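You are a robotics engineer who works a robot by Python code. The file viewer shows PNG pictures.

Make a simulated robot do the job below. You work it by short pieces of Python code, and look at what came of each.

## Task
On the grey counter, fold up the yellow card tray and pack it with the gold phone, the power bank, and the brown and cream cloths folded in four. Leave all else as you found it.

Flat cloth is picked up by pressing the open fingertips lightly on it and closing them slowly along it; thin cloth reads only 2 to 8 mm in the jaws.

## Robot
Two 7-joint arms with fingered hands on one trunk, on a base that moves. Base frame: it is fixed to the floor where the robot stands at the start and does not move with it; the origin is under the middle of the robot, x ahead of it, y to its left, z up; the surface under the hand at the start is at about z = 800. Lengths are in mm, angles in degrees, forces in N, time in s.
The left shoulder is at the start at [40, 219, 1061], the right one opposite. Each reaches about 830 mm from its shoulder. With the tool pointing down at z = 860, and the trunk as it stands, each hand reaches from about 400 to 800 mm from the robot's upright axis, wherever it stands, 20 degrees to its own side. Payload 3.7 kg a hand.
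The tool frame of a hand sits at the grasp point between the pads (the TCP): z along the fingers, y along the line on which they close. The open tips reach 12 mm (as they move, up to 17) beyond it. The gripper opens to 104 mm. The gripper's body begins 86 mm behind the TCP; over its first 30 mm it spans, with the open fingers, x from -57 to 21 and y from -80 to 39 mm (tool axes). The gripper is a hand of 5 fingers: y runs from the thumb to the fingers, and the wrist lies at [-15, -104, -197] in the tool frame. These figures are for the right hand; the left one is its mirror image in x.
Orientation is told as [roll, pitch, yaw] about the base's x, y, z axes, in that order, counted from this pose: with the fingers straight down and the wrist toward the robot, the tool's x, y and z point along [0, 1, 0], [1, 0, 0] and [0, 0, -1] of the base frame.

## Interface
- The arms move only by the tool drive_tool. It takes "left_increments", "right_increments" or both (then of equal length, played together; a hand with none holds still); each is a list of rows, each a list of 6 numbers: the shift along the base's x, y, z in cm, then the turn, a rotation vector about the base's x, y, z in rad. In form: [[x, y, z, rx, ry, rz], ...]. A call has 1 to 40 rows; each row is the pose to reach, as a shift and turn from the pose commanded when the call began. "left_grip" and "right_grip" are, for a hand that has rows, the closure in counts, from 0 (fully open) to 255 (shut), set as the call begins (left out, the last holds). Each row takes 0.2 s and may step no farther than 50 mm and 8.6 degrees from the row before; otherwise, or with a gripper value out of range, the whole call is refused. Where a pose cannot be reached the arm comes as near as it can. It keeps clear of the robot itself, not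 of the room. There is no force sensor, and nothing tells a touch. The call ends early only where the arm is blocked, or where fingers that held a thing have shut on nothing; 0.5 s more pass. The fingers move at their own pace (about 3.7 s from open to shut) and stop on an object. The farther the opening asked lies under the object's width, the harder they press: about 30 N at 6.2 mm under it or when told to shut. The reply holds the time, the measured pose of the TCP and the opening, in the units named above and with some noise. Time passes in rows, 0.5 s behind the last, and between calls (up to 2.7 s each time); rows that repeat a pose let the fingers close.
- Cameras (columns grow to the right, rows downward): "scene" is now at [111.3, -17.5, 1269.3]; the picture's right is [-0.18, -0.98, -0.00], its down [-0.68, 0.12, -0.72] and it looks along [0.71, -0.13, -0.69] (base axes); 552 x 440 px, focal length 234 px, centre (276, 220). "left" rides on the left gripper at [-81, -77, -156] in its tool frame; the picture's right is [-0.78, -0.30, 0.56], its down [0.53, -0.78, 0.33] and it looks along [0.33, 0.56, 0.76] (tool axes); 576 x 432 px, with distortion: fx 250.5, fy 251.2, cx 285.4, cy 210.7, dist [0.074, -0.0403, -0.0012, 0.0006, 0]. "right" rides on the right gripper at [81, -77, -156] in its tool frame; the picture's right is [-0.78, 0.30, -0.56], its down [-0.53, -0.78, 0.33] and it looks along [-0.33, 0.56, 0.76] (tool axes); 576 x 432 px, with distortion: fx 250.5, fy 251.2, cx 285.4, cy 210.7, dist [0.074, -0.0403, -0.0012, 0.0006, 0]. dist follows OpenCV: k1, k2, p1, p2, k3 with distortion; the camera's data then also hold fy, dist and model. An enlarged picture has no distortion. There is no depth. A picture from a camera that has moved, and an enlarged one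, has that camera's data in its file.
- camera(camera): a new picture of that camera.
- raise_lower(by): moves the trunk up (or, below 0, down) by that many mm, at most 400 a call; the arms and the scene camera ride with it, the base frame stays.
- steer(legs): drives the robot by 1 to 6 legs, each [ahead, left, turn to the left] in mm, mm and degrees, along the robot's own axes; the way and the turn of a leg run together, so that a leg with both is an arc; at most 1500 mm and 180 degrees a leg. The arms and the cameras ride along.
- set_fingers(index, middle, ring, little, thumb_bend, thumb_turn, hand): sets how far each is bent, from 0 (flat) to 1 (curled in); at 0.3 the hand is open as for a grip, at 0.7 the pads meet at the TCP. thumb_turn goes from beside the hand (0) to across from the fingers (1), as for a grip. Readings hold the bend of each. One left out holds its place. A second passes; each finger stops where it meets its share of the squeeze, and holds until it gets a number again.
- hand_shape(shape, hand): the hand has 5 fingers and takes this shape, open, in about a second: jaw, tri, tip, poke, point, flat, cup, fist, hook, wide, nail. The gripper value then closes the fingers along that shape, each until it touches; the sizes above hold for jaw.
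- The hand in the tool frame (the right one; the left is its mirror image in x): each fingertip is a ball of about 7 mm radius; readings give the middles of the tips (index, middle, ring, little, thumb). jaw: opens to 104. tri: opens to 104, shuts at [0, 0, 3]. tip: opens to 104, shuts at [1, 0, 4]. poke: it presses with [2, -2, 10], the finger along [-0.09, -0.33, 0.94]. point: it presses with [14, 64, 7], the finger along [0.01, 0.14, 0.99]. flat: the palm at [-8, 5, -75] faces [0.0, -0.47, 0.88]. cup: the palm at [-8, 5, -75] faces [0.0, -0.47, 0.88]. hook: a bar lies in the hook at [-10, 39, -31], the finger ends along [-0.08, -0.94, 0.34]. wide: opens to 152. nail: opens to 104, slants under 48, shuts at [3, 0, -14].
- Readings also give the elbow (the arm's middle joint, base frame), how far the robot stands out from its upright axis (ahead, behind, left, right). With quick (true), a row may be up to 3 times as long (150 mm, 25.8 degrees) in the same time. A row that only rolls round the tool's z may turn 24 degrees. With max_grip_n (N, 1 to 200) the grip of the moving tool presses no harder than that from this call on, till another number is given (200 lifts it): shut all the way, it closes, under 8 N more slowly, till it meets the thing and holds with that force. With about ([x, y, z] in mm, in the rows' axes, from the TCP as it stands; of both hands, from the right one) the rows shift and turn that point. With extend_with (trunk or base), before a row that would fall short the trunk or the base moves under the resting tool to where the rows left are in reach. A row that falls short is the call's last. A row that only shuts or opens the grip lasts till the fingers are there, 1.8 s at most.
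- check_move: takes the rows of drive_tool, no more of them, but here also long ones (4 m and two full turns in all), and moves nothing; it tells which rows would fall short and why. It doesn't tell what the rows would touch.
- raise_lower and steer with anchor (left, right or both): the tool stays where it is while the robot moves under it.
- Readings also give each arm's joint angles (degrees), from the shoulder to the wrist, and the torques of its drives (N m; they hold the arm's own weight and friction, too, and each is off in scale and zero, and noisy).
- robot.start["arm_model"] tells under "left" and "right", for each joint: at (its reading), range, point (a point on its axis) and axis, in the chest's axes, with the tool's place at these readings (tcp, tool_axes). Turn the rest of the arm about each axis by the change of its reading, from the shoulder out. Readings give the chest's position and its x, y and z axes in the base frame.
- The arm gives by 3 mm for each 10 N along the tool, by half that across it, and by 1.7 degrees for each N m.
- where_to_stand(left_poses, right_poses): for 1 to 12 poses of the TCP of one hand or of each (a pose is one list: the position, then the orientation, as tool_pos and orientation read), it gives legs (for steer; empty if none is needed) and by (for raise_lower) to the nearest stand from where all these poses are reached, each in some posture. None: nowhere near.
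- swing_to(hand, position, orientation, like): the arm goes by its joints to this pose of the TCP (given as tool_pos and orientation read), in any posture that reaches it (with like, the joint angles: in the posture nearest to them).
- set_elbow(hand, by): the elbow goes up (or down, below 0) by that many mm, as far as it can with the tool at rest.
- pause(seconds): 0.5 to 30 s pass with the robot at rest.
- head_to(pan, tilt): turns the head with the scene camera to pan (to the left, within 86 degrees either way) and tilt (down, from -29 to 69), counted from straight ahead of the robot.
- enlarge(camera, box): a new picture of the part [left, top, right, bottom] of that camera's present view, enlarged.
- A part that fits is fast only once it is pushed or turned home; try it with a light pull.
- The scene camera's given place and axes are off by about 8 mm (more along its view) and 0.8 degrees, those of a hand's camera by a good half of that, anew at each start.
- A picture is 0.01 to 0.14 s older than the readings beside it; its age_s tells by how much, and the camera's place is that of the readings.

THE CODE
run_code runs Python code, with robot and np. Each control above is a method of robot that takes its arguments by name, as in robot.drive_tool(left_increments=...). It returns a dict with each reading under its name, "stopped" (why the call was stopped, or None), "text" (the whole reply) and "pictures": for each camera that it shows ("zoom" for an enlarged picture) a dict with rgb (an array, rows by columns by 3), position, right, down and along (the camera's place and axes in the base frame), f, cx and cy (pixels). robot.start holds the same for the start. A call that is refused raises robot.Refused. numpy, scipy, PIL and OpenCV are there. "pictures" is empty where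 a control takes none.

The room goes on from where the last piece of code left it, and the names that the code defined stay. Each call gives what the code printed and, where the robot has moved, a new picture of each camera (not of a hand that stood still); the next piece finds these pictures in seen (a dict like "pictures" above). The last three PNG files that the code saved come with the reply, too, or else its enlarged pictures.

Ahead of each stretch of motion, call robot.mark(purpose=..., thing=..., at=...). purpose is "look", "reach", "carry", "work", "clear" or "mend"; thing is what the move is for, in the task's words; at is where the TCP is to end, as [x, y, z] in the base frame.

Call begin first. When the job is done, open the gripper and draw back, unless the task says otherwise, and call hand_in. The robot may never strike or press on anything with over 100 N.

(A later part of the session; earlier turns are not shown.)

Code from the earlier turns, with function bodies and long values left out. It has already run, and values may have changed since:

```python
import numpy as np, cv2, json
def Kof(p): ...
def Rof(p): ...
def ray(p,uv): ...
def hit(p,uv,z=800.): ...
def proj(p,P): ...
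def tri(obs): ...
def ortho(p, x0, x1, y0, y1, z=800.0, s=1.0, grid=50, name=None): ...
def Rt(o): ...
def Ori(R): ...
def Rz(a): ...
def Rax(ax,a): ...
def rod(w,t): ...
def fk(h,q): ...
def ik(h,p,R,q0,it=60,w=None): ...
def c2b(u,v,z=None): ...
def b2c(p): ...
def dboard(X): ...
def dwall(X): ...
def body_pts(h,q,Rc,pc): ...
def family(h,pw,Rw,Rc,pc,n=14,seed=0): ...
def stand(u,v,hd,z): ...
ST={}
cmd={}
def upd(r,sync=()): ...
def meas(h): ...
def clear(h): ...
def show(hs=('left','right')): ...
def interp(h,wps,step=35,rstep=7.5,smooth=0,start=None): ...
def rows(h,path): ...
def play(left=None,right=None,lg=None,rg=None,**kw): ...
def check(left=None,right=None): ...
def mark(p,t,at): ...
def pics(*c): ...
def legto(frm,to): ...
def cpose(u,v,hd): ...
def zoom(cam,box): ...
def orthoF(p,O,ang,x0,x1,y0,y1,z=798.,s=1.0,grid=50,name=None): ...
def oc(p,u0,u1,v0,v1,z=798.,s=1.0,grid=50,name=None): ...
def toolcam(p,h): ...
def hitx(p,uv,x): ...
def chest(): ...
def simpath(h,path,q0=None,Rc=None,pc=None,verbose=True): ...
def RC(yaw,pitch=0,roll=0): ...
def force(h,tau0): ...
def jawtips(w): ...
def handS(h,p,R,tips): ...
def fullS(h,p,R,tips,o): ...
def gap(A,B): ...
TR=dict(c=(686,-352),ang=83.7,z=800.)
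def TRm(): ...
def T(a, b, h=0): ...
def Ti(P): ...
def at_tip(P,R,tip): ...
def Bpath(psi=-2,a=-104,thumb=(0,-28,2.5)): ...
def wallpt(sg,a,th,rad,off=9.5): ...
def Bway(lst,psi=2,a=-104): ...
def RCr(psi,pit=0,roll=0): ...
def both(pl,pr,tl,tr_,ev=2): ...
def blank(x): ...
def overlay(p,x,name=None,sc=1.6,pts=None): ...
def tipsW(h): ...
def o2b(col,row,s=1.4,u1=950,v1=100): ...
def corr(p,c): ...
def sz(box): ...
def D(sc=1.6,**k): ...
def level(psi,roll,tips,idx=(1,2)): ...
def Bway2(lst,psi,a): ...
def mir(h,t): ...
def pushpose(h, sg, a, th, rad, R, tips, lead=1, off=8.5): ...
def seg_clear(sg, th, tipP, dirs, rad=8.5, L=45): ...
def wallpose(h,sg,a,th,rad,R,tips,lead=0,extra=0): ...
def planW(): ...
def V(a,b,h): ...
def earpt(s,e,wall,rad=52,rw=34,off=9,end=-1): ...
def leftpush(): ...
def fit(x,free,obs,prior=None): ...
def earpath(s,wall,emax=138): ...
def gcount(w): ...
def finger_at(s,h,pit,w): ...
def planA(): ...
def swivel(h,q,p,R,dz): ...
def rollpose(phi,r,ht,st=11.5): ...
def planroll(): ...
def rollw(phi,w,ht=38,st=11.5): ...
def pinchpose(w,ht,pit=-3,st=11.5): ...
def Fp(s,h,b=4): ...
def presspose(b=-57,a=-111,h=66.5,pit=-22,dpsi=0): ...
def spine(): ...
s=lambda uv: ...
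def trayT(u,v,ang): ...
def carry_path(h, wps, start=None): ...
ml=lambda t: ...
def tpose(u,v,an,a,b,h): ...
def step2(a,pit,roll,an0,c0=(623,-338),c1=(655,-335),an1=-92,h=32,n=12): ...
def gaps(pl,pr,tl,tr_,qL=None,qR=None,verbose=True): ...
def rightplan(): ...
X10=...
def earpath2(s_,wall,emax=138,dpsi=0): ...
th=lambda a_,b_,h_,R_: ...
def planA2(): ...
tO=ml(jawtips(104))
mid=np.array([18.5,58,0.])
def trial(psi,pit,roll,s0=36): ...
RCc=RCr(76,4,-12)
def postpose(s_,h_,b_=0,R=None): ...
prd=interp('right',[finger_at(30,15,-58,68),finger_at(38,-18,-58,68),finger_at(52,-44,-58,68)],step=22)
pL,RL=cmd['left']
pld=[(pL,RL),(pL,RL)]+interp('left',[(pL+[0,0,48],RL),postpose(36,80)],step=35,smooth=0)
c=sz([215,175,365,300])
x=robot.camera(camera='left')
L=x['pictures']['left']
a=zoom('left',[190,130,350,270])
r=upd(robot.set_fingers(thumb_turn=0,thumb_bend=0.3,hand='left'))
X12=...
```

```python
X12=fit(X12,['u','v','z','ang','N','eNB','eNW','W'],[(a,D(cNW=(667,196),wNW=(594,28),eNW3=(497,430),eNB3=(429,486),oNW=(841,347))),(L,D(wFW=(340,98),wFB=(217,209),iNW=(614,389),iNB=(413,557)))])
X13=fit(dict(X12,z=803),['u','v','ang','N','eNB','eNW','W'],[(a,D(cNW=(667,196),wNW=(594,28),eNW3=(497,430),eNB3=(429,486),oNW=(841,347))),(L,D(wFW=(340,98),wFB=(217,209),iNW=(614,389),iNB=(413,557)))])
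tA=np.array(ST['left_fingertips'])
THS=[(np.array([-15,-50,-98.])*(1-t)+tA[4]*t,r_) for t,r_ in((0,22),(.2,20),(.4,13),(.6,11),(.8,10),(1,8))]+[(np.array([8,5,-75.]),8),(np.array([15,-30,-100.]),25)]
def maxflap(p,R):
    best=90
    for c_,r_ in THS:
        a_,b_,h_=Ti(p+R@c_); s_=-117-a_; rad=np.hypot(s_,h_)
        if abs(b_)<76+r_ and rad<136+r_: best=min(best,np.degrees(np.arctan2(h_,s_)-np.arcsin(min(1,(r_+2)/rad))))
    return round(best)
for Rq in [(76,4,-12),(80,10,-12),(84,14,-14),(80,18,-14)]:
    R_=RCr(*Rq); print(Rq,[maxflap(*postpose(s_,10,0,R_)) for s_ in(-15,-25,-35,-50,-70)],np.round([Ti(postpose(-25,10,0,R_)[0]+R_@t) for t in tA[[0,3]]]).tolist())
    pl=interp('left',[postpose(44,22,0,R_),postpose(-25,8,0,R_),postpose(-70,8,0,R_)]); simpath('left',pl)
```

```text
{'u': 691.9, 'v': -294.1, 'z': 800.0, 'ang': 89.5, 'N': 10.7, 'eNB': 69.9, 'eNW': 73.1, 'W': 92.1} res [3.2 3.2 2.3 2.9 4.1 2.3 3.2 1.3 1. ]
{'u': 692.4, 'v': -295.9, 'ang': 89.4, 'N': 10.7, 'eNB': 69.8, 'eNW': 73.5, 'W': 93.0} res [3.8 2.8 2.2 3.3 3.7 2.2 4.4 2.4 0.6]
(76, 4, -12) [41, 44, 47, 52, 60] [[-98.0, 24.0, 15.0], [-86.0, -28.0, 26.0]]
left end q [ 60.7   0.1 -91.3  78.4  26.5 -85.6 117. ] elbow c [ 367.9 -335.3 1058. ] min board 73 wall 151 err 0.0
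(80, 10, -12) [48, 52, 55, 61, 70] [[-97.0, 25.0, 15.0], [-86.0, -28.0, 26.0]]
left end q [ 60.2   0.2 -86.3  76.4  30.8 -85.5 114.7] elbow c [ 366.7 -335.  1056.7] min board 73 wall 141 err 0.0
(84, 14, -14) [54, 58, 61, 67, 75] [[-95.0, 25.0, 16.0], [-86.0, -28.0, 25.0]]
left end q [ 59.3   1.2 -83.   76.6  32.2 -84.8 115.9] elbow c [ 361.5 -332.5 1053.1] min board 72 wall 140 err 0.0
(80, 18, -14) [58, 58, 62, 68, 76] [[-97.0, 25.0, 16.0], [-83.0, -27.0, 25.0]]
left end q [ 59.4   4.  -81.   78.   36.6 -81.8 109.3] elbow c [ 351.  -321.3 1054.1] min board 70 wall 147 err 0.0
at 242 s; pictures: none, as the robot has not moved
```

```python
TRL=dict(c=(692.4,-297),ang=89.4,z=803.); TRR=dict(c=(693,-301),ang=89.5,z=799.)
TR.update(TRL); RCc=RCr(80,10,-12)
plp=interp('left',[postpose(46,50),postpose(44,22),postpose(24,14),postpose(6,8),postpose(-8,4),postpose(-18,1),postpose(-18,-1)],step=25)
gaps(plp,[cmd['right']],tA,jawtips(68))
mark('work','yellow card tray',plp[-1][0])
r=play(left=plp); show(); print(np.round([Ti(t) for t in tipsW('left')],1))
a=zoom('left',[150,100,400,300]); overlay(a,dict(X13,eNB=120,eNW=115),'b.png')
c=sz([215,175,365,300]); overlay(c,dict(X10,u=693,v=-302,eNB=120,eNW=115,B=86,W=86,N=10),'c.png',pts=tipsW('left'))
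```

```text
left end q [ 58.1  -4.2 -87.9  77.3  28.7 -89.  119.1] elbow c [ 379.  -357.9 1047.7] min board 85 wall 142 err 0.0
right end q [  2.   33.2 -40.5  67.    4.5  47.6  22.6] elbow c [ 616.1 -918.   940.9] min board 465 wall 143 err 0.0
gaps [84, 73, 62, 50, 54, 59, 67, 73, 72]
t 244.2 stopped None base [164.9, -742.2, 36.0] chest z 1211.9
left pos [ 603.1 -576.1  824.6] c [ 698.  -456.5  824.6] ori [-12.3, 8.5, 67.2] err [ 0.5 -1.6  6.4] w 141.8 fingers
    q [59.5, -4.4, -89.0, 78.5, 29.1, -90.1, 120.3] elbow c [ 381.2 -355.4 1053. ] clear board 85 wall 145
right pos [ 590.4 -616.5  725.7] c [ 692.9 -498.6  725.7] ori [-0.5, -57.4, 79.7] err [-0.6 -0.6  0.5] w 69.2 jaw
    q [1.8, 33.4, -40.4, 67.7, 4.6, 47.3, 22.5] elbow c [ 615.7 -919.2  941.1] clear board 464 wall 144
[[-105.4   26.3   12.5]
 [-105.5    8.8    7.6]
 [ -97.6   -6.3    7.7]
 [ -93.5  -26.9   23.3]
 [-190.7   91.5  125.5]]
at 244 s; pictures: scene, left, b.png, c.png
```

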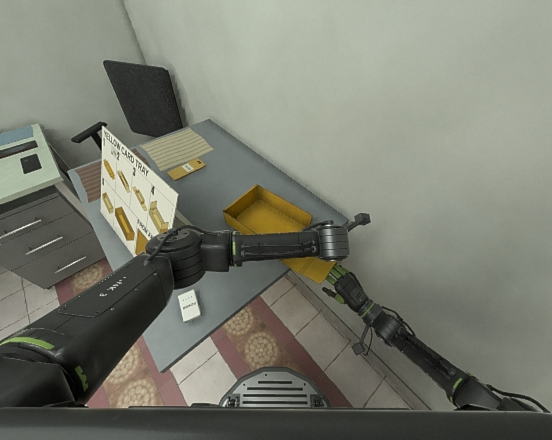

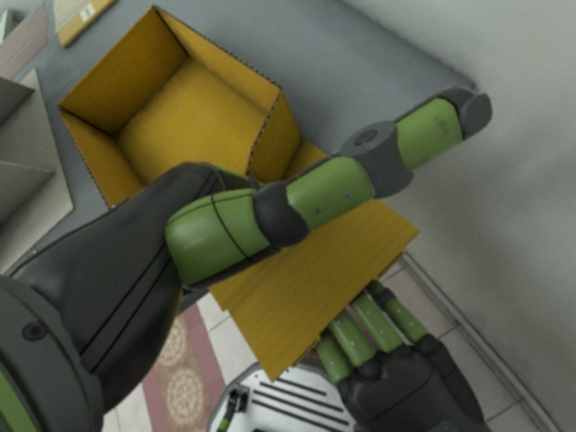

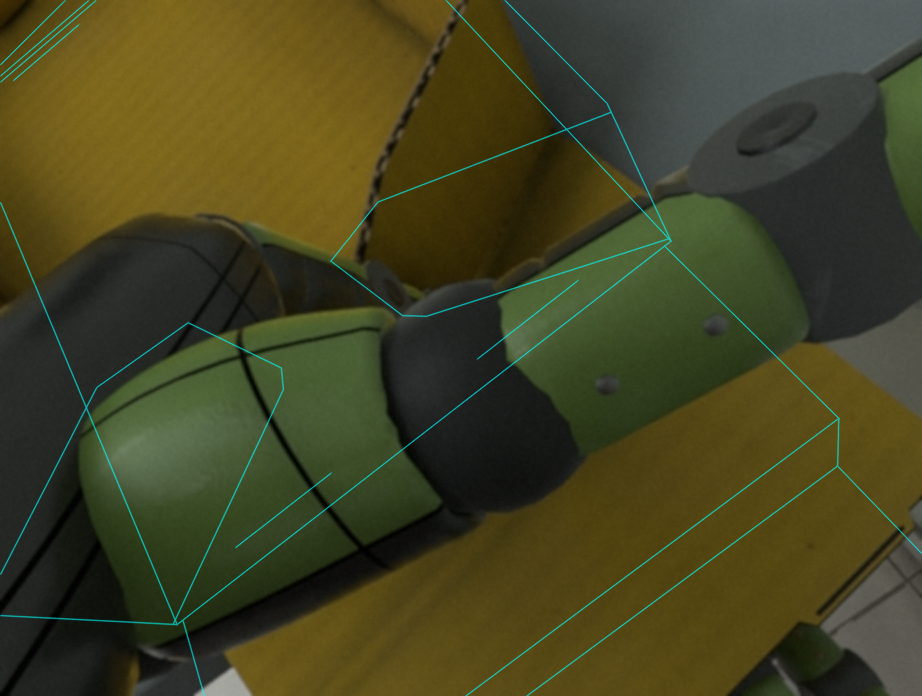

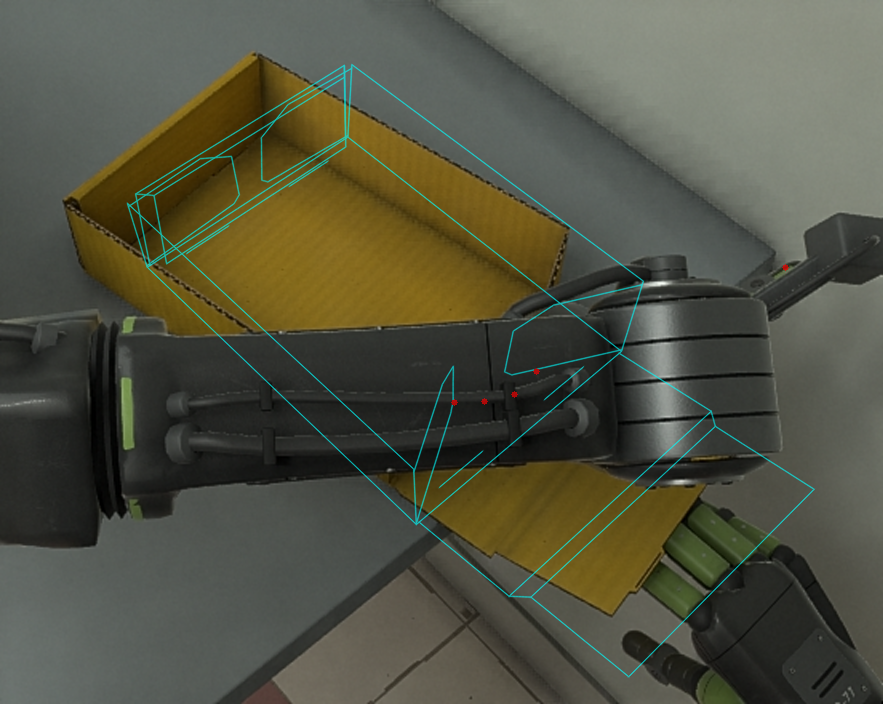

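```python
L=pics('left')[0]; Rr_=pics('right')[0]
X14=fit(dict(X10,u=665,v=-270,ang=97,N=0,N2=8,B=86,W=86),['u','v','ang','N','N2','B','W'],[(c,D(wFW=(260,57),wFB=(66,205),cFB=(80,266),wNW=(569,228),oNB=(493,556),iNB=(612,614),cNB=(386,478)))])
X15=fit(dict(X14,z=803,eNW=80),['u','v','ang','N','N2','W','eNW'],[(L,D(1,wFW=(156,6),wFB=(60,106),wNW=(280,88),cNW=(301,139),iNW=(420,231),iNB=(274,382),oNB=(224,311))),(a,D(eNW2=(358,262),eNW1=(378,168)))])
overlay(c,X14,'c.png'); overlay(L,X15,'a.png',pts=tipsW('left')); overlay(Rr_,X14,'b.png')
TR.update(c=(X15['u'],X15['v']),ang=X15['ang'],z=803.); print(np.round([Ti(t) for t in tipsW('left')],1)); print(ST['left_fingertips'],ST['left_bend'])
TR.update(c=(X14['u'],X14['v']),ang=X14['ang'],z=799.); print(np.round([Ti(t) for t in tipsW('right')],1))
```

```text
{'u': 681.8, 'v': -264.1, 'ang': 97.9, 'N': -5.9, 'N2': 16.1, 'B': 88.1, 'W': 92.1} res [3.7 1.6 3.1 0.8 2.  0.  3.3]
{'u': 675.4, 'v': -260.4, 'ang': 98.3, 'N': -2.2, 'N2': 11.8, 'W': 88.9, 'eNW': 73.5} res [2.6 5.3 2.6 3.6 0.6 0.4 1.8 4.2 1.1]
[[-146.9   21.2   12.5]
 [-144.3    3.9    7.6]
 [-134.1   -9.8    7.7]
 [-126.9  -29.5   23.3]
 [-241.2   72.4  125.5]]
[[-7.4, 57.5, 2.2], [10.5, 54.6, 3.8], [26.4, 59.3, -0.4], [43.6, 56.8, -20.0], [-108.2, -28.7, -79.5]] [0.31, 0.33, 0.3, 0.3, 0.34, 0.02]
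[[-207.3  -23.1  -41.8]
 [-209.9   -6.5  -41.9]
 [-215.1    8.7  -37.4]
 [-227.5   23.3  -29.4]
 [-253.8  -23.9 -110. ]]
at 244 s; pictures: c.png, a.png, b.png
```

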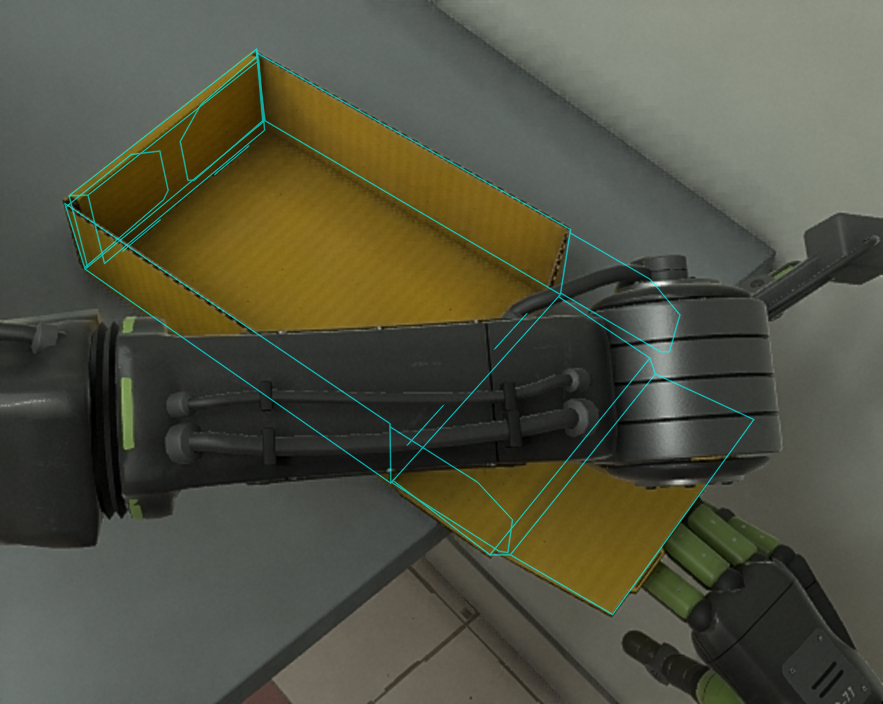

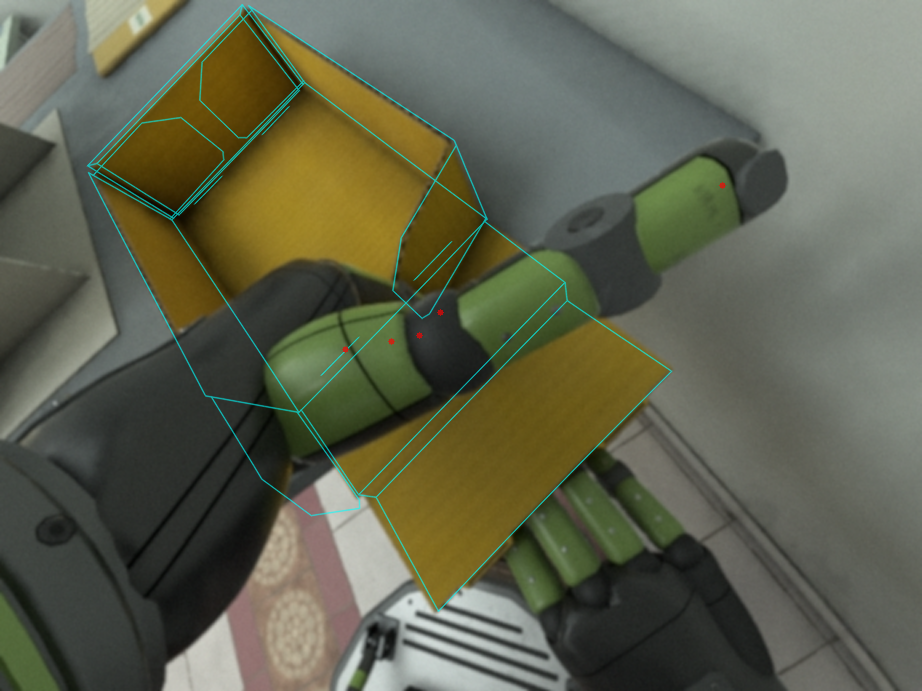

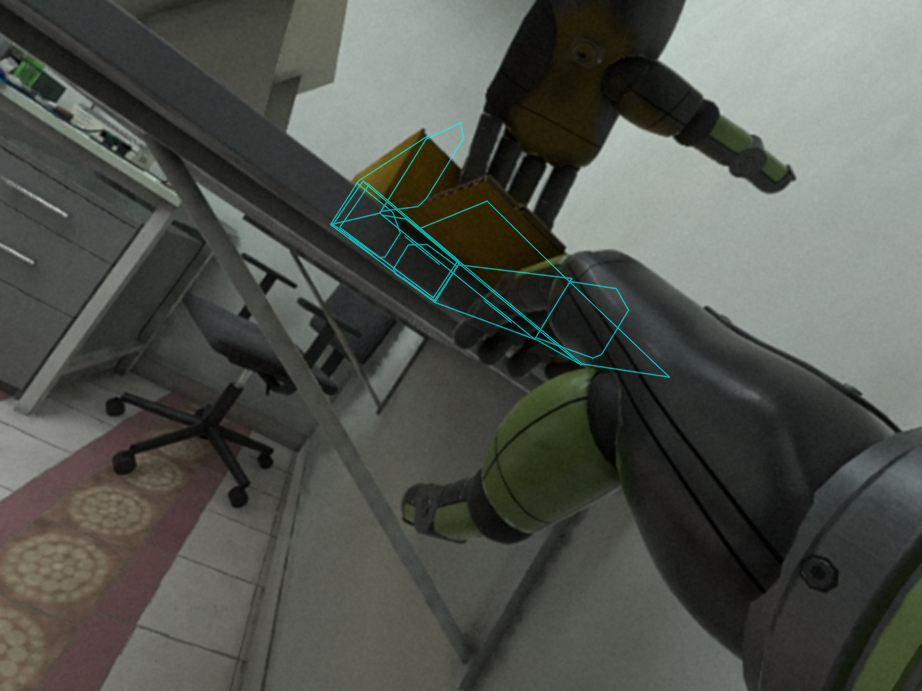

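```python
TR.update(c=(679,-263),ang=98.,z=799.)
Rq=RC(TR['ang']-2,-76)
pre=(T(-117-152,-6,13),Rq)
prp=interp('right',[finger_at(150,-40,-60,68),pre],step=30)
gaps([cmd['left']],prp+[(T(-117-113,-6,8),Rq)],tA,jawtips(44)); check(right=prp+[(T(-117-113,-6,8),Rq)])
print(np.round([Ti(pp+RR@jawtips(56)[1]) for pp,RR in prp]))
mark('mend','yellow card tray',pre[0])
r=play(right=prp,rg=gcount(36),max_grip_n=200); show(); print(np.round([Ti(t) for t in tipsW('right')],1))
Rr_=pics('right')[0]; L=pics('left')[0]
overlay(Rr_,dict(X14,N=0,N2=8),'b.png',pts=tipsW('right')); overlay(L,dict(X15,N=0,N2=8),'a.png',pts=tipsW('right'))
```

```text
left end q [ 58.9  -4.3 -88.7  76.9  29.8 -88.4 119.5] elbow c [ 379.4 -357.9 1051. ] min board 86 wall 142 err 0.0
right end q [  7.4  33.  -40.6  62.5   6.2  67.6  27.5] elbow c [ 631.9 -899.9  943.5] min board 460 wall 81 err 0.0
gaps [97, 112, 128, 108, 79, 52, 39]
right every row is in reach
right fingertips at the last pose, as now bent (base frame): [[599.0, -597.0, 846.0], [616.0, -599.0, 846.0], [631.0, -604.0, 848.0], [646.0, -617.0, 852.0], [603.0, -619.0, 765.0]]
[[-233.    2.  -46.]
 [-251.    8.  -46.]
 [-270.   15.  -45.]
 [-266.   12.  -15.]
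 [-261.    9.   16.]
 [-257.    5.   46.]]
t 246.5 stopped None base [165.0, -742.1, 36.0] chest z 1211.8
left pos [ 603.5 -574.9  824.4] c [ 698.2 -455.3  824.4] ori [-12.3, 8.4, 67.3] err [ 0.9 -0.4  6.2] w 142.2 fingers
    q [59.5, -4.3, -89.1, 78.4, 29.0, -90.1, 120.3] elbow c [ 380.8 -354.6 1052.9] clear board 84 wall 145
right pos [ 602.4 -650.2  811.4] c [ 710.8 -529.5  811.4] ori [-1.2, -75.8, 86.6] err [ 0.4  0.6 -0.6] w 36.4 jaw
    q [2.7, 37.8, -38.3, 66.8, 7.2, 69.4, 27.5] elbow c [ 633.  -930.2  955.1] clear board 488 wall 102
[[-258.2  -11.5   36.1]
 [-258.9    5.5   36. ]
 [-263.3   22.1   37.8]
 [-274.5   36.    42.8]
 [-271.2   -5.7  -13.4]]
at 246 s; pictures: scene, right, b.png, a.png
```

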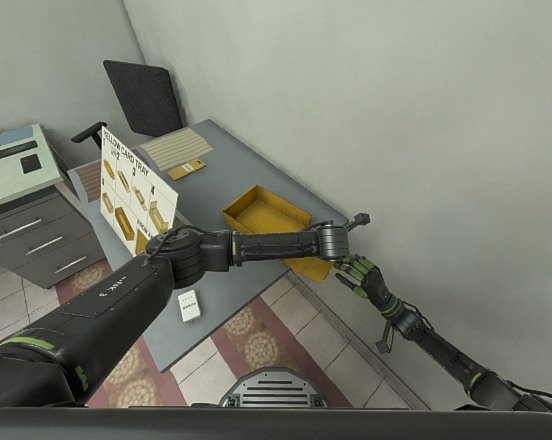

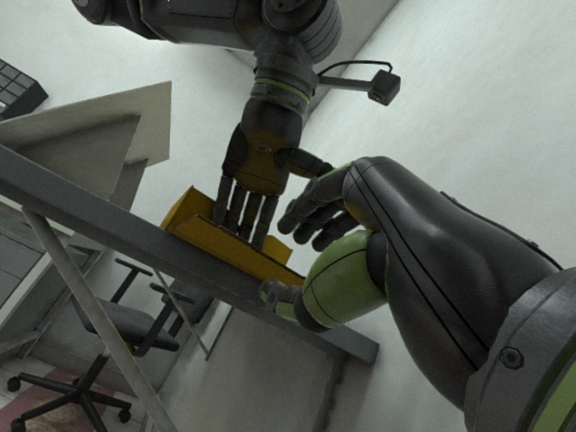

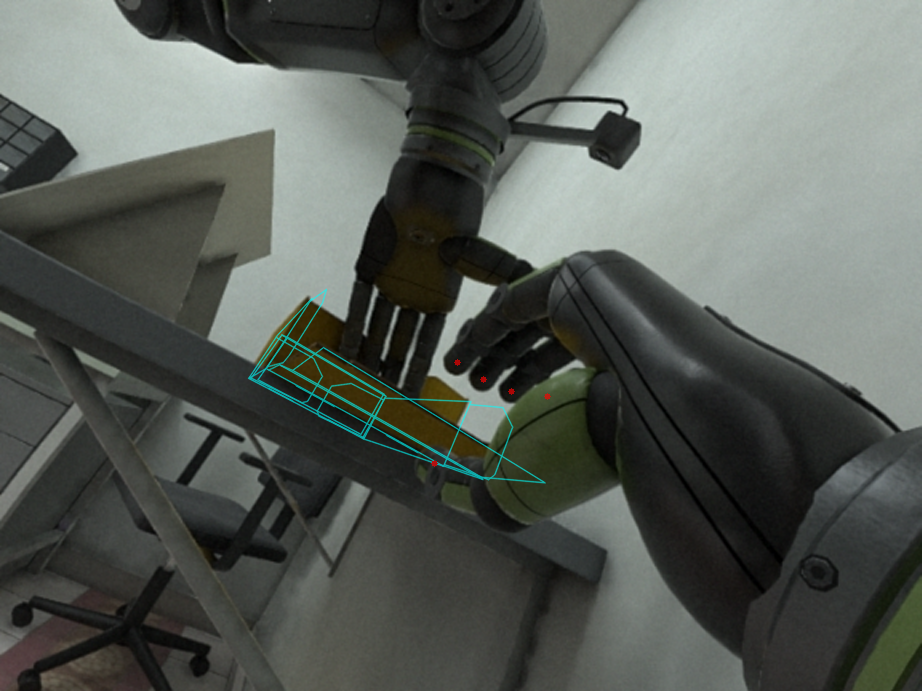

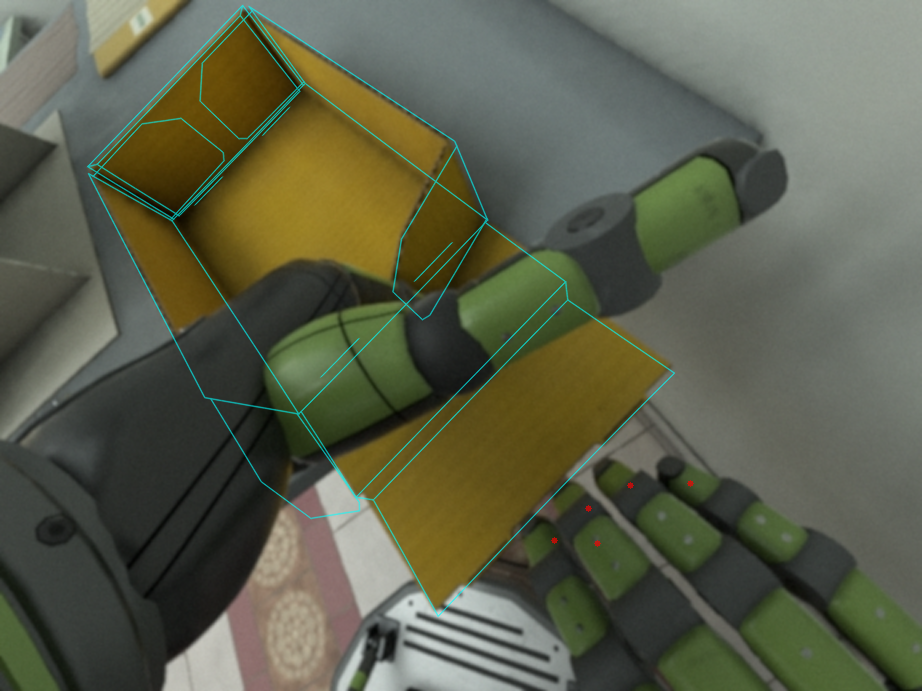

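```python
g=(T(-117-112,-6,6),Rq)
mark('reach','yellow card tray',g[0])
r=play(right=interp('right',[g],step=22))
r=play(right=[g],rg=255,max_grip_n=20); show(('right',))
wr=carry_path('right',[(684,-278,95,0),(689,-294,91.5,0),(692,-307,89,0)])
TR.update(c=(691,-304),ang=89.,z=803.); 
pl_=interp('left',[(cmd['left'][0]+[0,0,10],cmd['left'][1]),(*postpose(-19,11),3)])
pr_=[cmd['right']]+interp('right',wr,step=18)
gaps(pl_,pr_,tA,jawtips(2)); check(right=pr_)
mark('work','yellow card tray',pr_[-1][0])
r=play(left=pl_,right=pr_); show()
L=pics('left')[0]; c=sz([215,175,365,300]); X16=dict(X10,u=692,v=-307,ang=89,eNB=122,eNW=115,B=88,W=88,N=0,N2=8)
overlay(c,X16,'c.png'); overlay(L,dict(X16,z=803,u=691,v=-304),'a.png',pts=tipsW('left'))
```

```text
t 249.8 stopped None base [165.0, -742.1, 36.0] chest z 1211.5
right pos [ 603.4 -609.5  804.9] c [ 704.4 -489.3  804.9] ori [-1.6, -76.1, 87.1] err [-0.3  1.4 -0.1] w 0.0 jaw
    q [7.3, 32.5, -40.1, 62.4, 5.4, 67.8, 27.3] elbow c [ 631.  -896.9  942. ] clear board 458 wall 109
left end q [ 59.6  -4.4 -88.2  79.   30.4 -90.7 120.1] elbow c [ 381.2 -356.5 1054.2] min board 84 wall 142 err 0.0
right end q [ -7.   34.5 -33.4  74.6  10.8  63.4  17. ] elbow c [ 592.4 -953.8  944.2] min board 460 wall 108 err 0.0
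gaps [61, 67, 71, 74, 81]
right every row is in reach
right fingertips at the last pose, as now bent (base frame): [[572.0, -647.0, 807.0], [584.0, -649.0, 808.0], [599.0, -656.0, 809.0], [612.0, -672.0, 810.0], [574.0, -651.0, 796.0]]
t 251.9 stopped None base [165.0, -742.2, 36.0] chest z 1210.8
left pos [ 598.7 -579.5  830.5] c [ 694.3 -460.7  830.5] ori [-12.1, 9.7, 67.4] err [-0.8  0.5  0.3] w 142.6 fingers
    q [60.4, -4.0, -89.0, 80.4, 31.0, -91.2, 121.2] elbow c [ 381.7 -351.2 1056.1] clear board 81 wall 147
right pos [ 572.4 -650.1  804.6] c [ 681.3 -534.9  804.6] ori [-0.7, -76.1, 77.1] err [-0.5  1.1 -0.4] w 0.0 jaw
    q [-7.6, 34.4, -33.0, 75.5, 10.5, 63.1, 16.5] elbow c [ 590.9 -954.5  943.9] clear board 470 wall 167
at 252 s; pictures: scene, right, left, c.png, a.png
```

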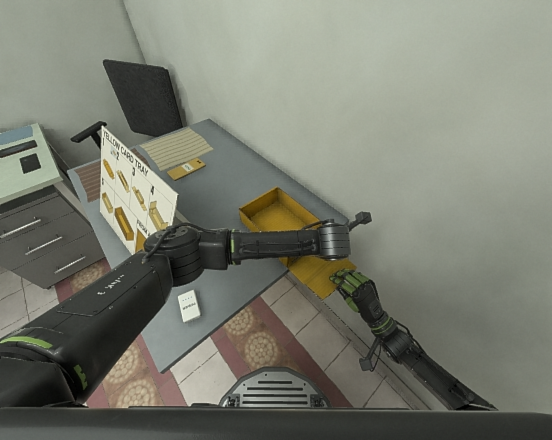

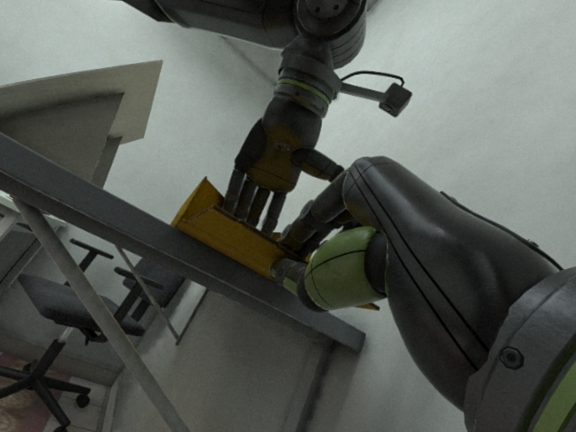

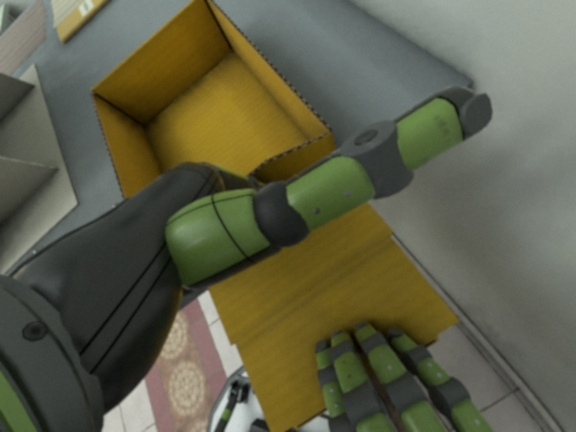

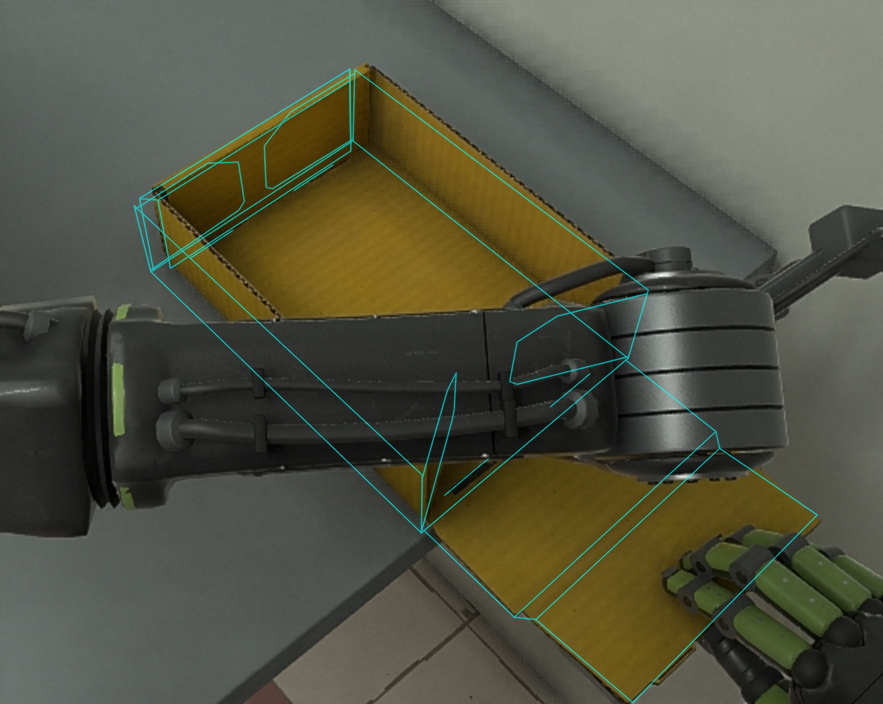

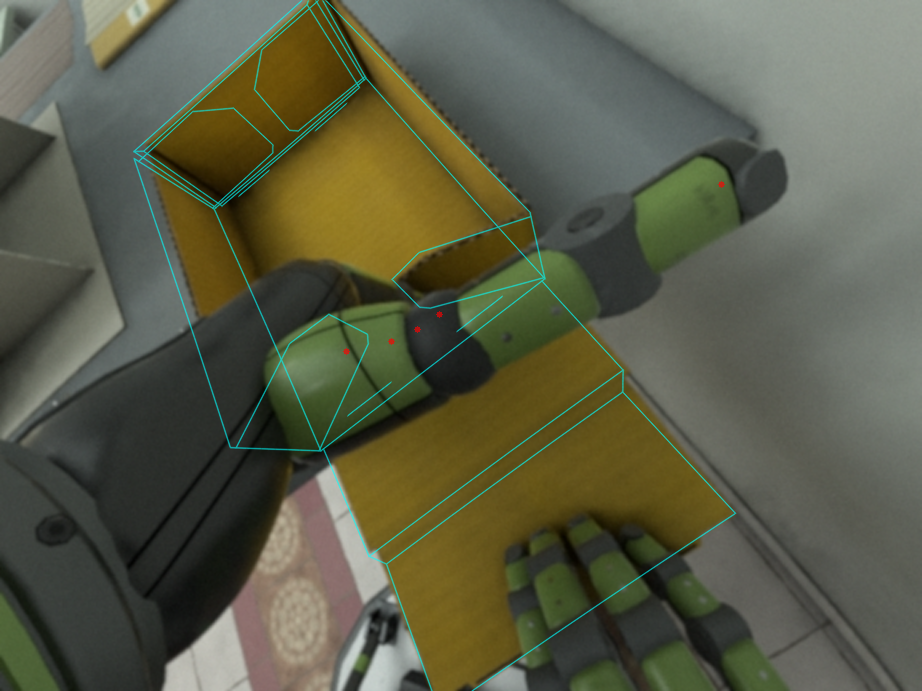

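```python
X16=fit(X16,['u','v','ang','B'],[(c,D(wFW=(369,67),wFB=(157,193),cNB=(437,535),iNW=(821,518),iNB=(634,703),sNB=(469,477)))])
TR.update(c=(X16['u'],X16['v']),ang=X16['ang'],z=799.)
pL,RL=cmd['left']; p,R=cmd['right']
mark('work','yellow card tray',pL+[0,0,-15])
r=play(left=[(pL+[0,0,-8],RL),(pL+[0,0,-15],RL)])
back=(p+V(-42,0,3),R)
prq=[(p,R)]*3+interp('right',[back,finger_at(162,-38,-60,68),finger_at(120,-55,-58,68),finger_at(64,-48,-58,68),finger_at(38,-20,-58,68),finger_at(33,4,-58,68)],step=30)
gaps([cmd['left']],prq,tA,jawtips(68)); check(right=prq)
mark('work','yellow card tray',prq[-1][0])
r=play(right=prq,rg=gcount(68),max_grip_n=200); show()
L=pics('left')[0]; c=sz([215,175,365,300]); X16.update(N=44,N2=8)
overlay(c,X16,'c.png'); overlay(L,dict(X16,z=803,v=X16['v']+3),'a.png',pts=tipsW('left'))
```

```text
{'u': 697.2, 'v': -309.8, 'ang': 87.9, 'B': 95.3} res [0.6 0.2 5.8 1.5 0.5 2.2]
left end q [ 58.9  -4.7 -89.6  77.1  29.9 -88.6 120.6] elbow c [ 380.3 -359.5 1049.8] min board 87 wall 145 err 0.0
right end q [ -0.6  36.3 -37.5  79.8   7.2  38.2  21.8] elbow c [ 617.7 -937.8  948.5] min board 441 wall 148 err 0.0
gaps [39, 39, 39, 52, 69, 92, 118, 145, 140, 137, 111, 85, 67, 49, 39]
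right every row is in reach
right fingertips at the last pose, as now bent (base frame): [[588.0, -596.0, 771.0], [606.0, -601.0, 772.0], [622.0, -607.0, 774.0], [635.0, -621.0, 778.0], [594.0, -606.0, 761.0]]
t 257.3 stopped None base [165.0, -742.2, 36.0] chest z 1210.7
left pos [ 599.6 -578.8  823.5] c [ 695.  -459.8  823.5] ori [-12.0, 7.9, 67.6] err [0.1 1.2 8.3] w 142.6 fingers
    q [59.7, -4.8, -90.0, 78.8, 29.1, -90.9, 121.6] elbow c [ 383.3 -356.1 1052.9] clear board 86 wall 147
right pos [ 593.4 -603.9  770.4] c [ 693.5 -485.6  770.4] ori [0.0, -58.1, 77.5] err [-1.4 -0.5  0.1] w 67.9 jaw
    q [-1.3, 36.3, -36.9, 80.6, 6.7, 38.0, 21.8] elbow c [ 616.3 -938.4  948. ] clear board 440 wall 151
at 257 s; pictures: scene, right, left, c.png, a.png
```

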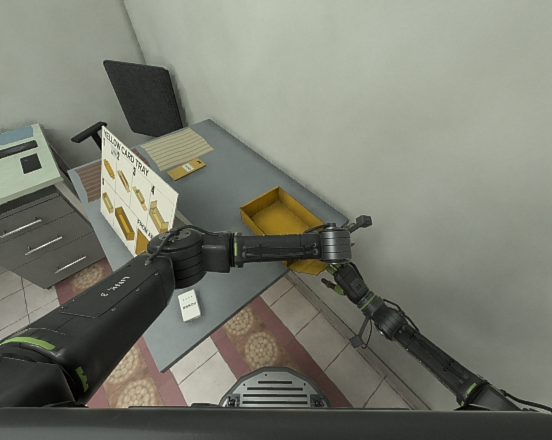

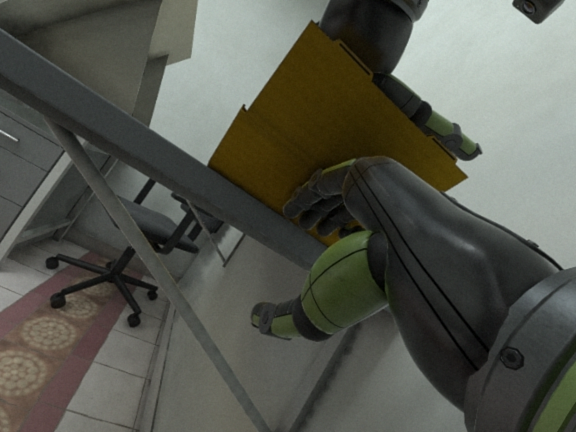

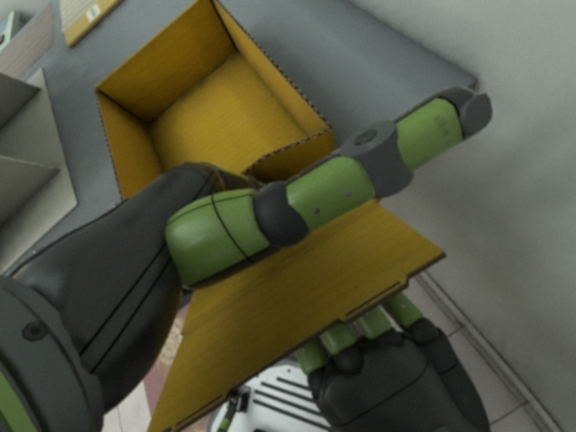

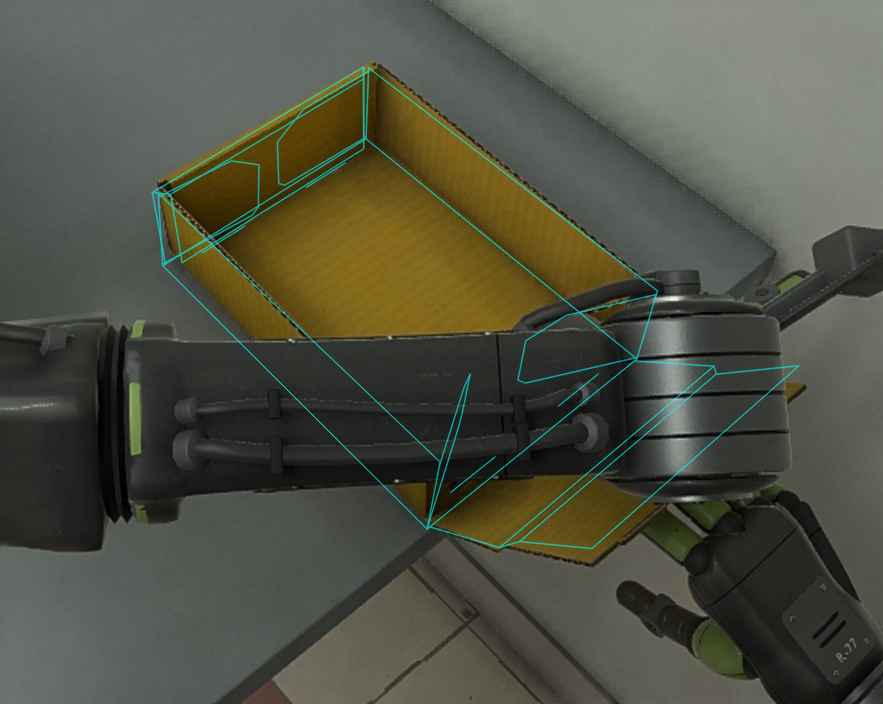

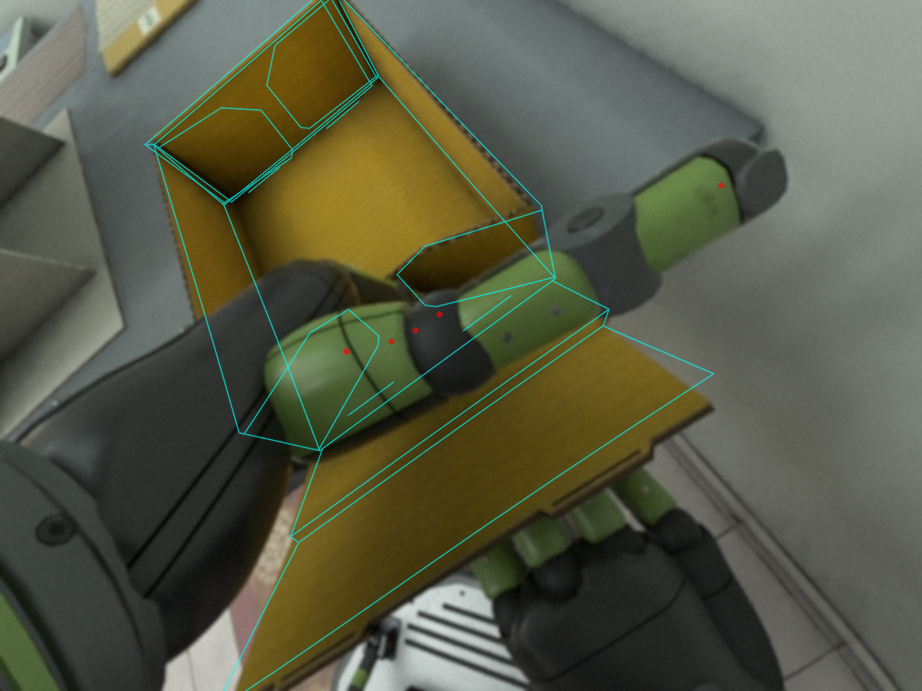

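```python
tA=np.array(ST['left_fingertips']); print(tA)
THS=[(np.array([-15,-50,-98.])*(1-t)+tA[4]*t,r_) for t,r_ in((0,22),(.2,20),(.4,13),(.6,11),(.8,10),(1,8))]+[(np.array([8,5,-75.]),8),(np.array([15,-30,-100.]),25)]
TR.update(c=(698,-309),ang=87.5,z=799.)
pL,RL=cmd['left']; piv=pL+RL@mid
print(np.round([Ti(t) for t in tipsW('left')],1))
def pitched(pit,ds=0,dz=0):
    R_=RCr(80,pit,-12); return at_tip(piv+V(-ds,0,dz),R_,mid),R_
for pit in(10,18,26,32,38): 
    ps=pitched(pit,0,8); print(pit,maxflap(*ps),np.round([Ti(ps[0]+ps[1]@t) for t in ([-8,60,-30],[45,58,-40])]).tolist(),np.round([Ti(ps[0]+ps[1]@t)[2] for t in tA[:4]]))
plA=[pitched(x) for x in(16,22,28,33,36,36)]
prA=[finger_at(*x,68) for x in[(33,8,-58),(32,18,-58),(30,29,-58),(27,40,-58),(23,49,-58),(18,56,-58)]]
gaps(plA,prA,tA,jawtips(68)); check(left=plA,right=prA)
```

```text
[[  -6.6   57.4    3.1]
 [  10.7   57.7    2.5]
 [  26.4   59.3   -0.4]
 [  44.1   56.7  -18.4]
 [-108.2  -28.7  -79.5]]
[[ -96.1   19.9   15. ]
 [ -93.4    3.    11.9]
 [ -89.3  -12.5   11.3]
 [ -86.6  -33.3   25.5]
 [-179.9   89.3  127.8]]
10 54 [[-89.0, 16.0, 45.0], [-82.0, -38.0, 43.0]] [13. 10.  9. 23.]
18 62 [[-85.0, 17.0, 43.0], [-77.0, -37.0, 42.0]] [13. 10.  9. 23.]
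26 69 [[-81.0, 18.0, 41.0], [-72.0, -35.0, 40.0]] [13. 10.  9. 22.]
32 75 [[-79.0, 18.0, 40.0], [-68.0, -35.0, 38.0]] [13. 10.  8. 21.]
38 87 [[-76.0, 19.0, 38.0], [-65.0, -34.0, 36.0]] [14. 10.  8. 20.]
left end q [ 59.2   2.4 -75.7  72.6  54.1 -80.   99.6] elbow c [ 355.6 -327.8 1053.7] min board 71 wall 135 err 0.0
right end q [ -1.4  39.3 -35.   91.8   8.3  28.1  22.9] elbow c [ 625.9 -949.6  958.2] min board 414 wall 150 err 0.0
gaps [38, 37, 37, 38, 38, 35]
left every row is in reach
left fingertips at the last pose, as now bent (base frame): [[626.0, -531.0, 804.0], [611.0, -525.0, 801.0], [597.0, -517.0, 799.0], [581.0, -501.0, 812.0], [689.0, -577.0, 941.0]]
right every row is in reach
right fingertips at the last pose, as now bent (base frame): [[598.0, -562.0, 855.0], [614.0, -566.0, 854.0], [630.0, -573.0, 857.0], [641.0, -586.0, 863.0], [593.0, -607.0, 785.0]]
at 257 s; pictures: scene
```

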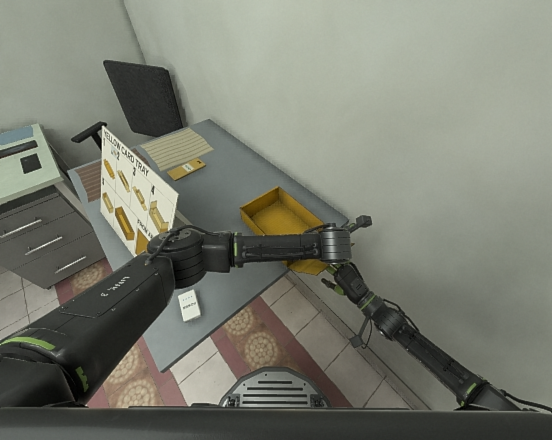

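```python
def pitched(pit,psi,ds=0,dz=0):
    R_=RCr(psi,pit,-12); return at_tip(piv+V(-ds,1*ds/4,dz),R_,mid),R_
seq=[(16,82,1),(22,84,3),(28,86,5),(33,88,7),(35,89,8),(35,89,8)]
for x in seq:
    ps=pitched(*x,8); print(x,maxflap(*ps),np.round([Ti(ps[0]+ps[1]@t) for t in ([-8,60,-30],[45,58,-40])]).tolist())
plA=[pitched(*x) for x in seq]
gaps(plA,prA,tA,jawtips(68))
mark('work','yellow card tray',prA[-1][0])
r=play(left=plA,right=prA); show(); print(np.round([Ti(t) for t in tipsW('left')],1))
L=pics('left')[0]; c=sz([215,175,365,300]); X16.update(N=78,N2=8,u=698,v=-309,ang=87.5,B=92)
overlay(c,X16,'c.png'); overlay(L,dict(X16,z=803,v=X16['v']+3),'a.png',pts=tipsW('left'))
```

```text
(16, 82, 1) 59 [[-86.0, 17.0, 44.0], [-80.0, -37.0, 43.0]]
(22, 84, 3) 65 [[-84.0, 17.0, 42.0], [-79.0, -37.0, 41.0]]
(28, 86, 5) 70 [[-83.0, 18.0, 41.0], [-79.0, -36.0, 40.0]]
(33, 88, 7) 74 [[-82.0, 18.0, 40.0], [-79.0, -36.0, 38.0]]
(35, 89, 8) 75 [[-82.0, 18.0, 39.0], [-79.0, -36.0, 37.0]]
(35, 89, 8) 75 [[-82.0, 18.0, 39.0], [-79.0, -36.0, 37.0]]
left end q [ 57.9   0.2 -75.1  73.   49.2 -82.3 110.6] elbow c [ 361.8 -339.  1047.9] min board 76 wall 130 err 0.0
right end q [ -1.4  39.3 -35.   91.8   8.3  28.1  22.9] elbow c [ 625.9 -949.6  958.2] min board 414 wall 150 err 0.0
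gaps [38, 36, 34, 34, 32, 29]
t 259.0 stopped None base [165.0, -742.1, 36.0] chest z 1212.7
left pos [ 607.  -570.3  846.9] c [ 700.8 -450.1  846.9] ori [-13.4, 31.2, 71.1] err [0.9 7.6 9. ] w 142.6 fingers
    q [61.1, 0.6, -78.5, 74.5, 50.2, -83.3, 113.4] elbow c [ 367.3 -329.7 1062.8] clear board 72 wall 131
right pos [ 596.6 -587.2  822.4] c [ 693.6 -468.6  822.4] ori [0.0, -58.2, 76.9] err [-1.3  0.7  0.1] w 68.9 jaw
    q [-1.9, 39.0, -34.7, 91.9, 8.3, 28.4, 22.3] elbow c [ 624.1 -948.   959.2] clear board 412 wall 153
[[ -93.5   21.    16.9]
 [ -92.4    4.2   12.4]
 [ -86.6  -12.7   11.3]
 [ -83.8  -32.6   25.1]
 [-121.5   98.2  150.4]]
at 259 s; pictures: scene, right, left, c.png, a.png
```

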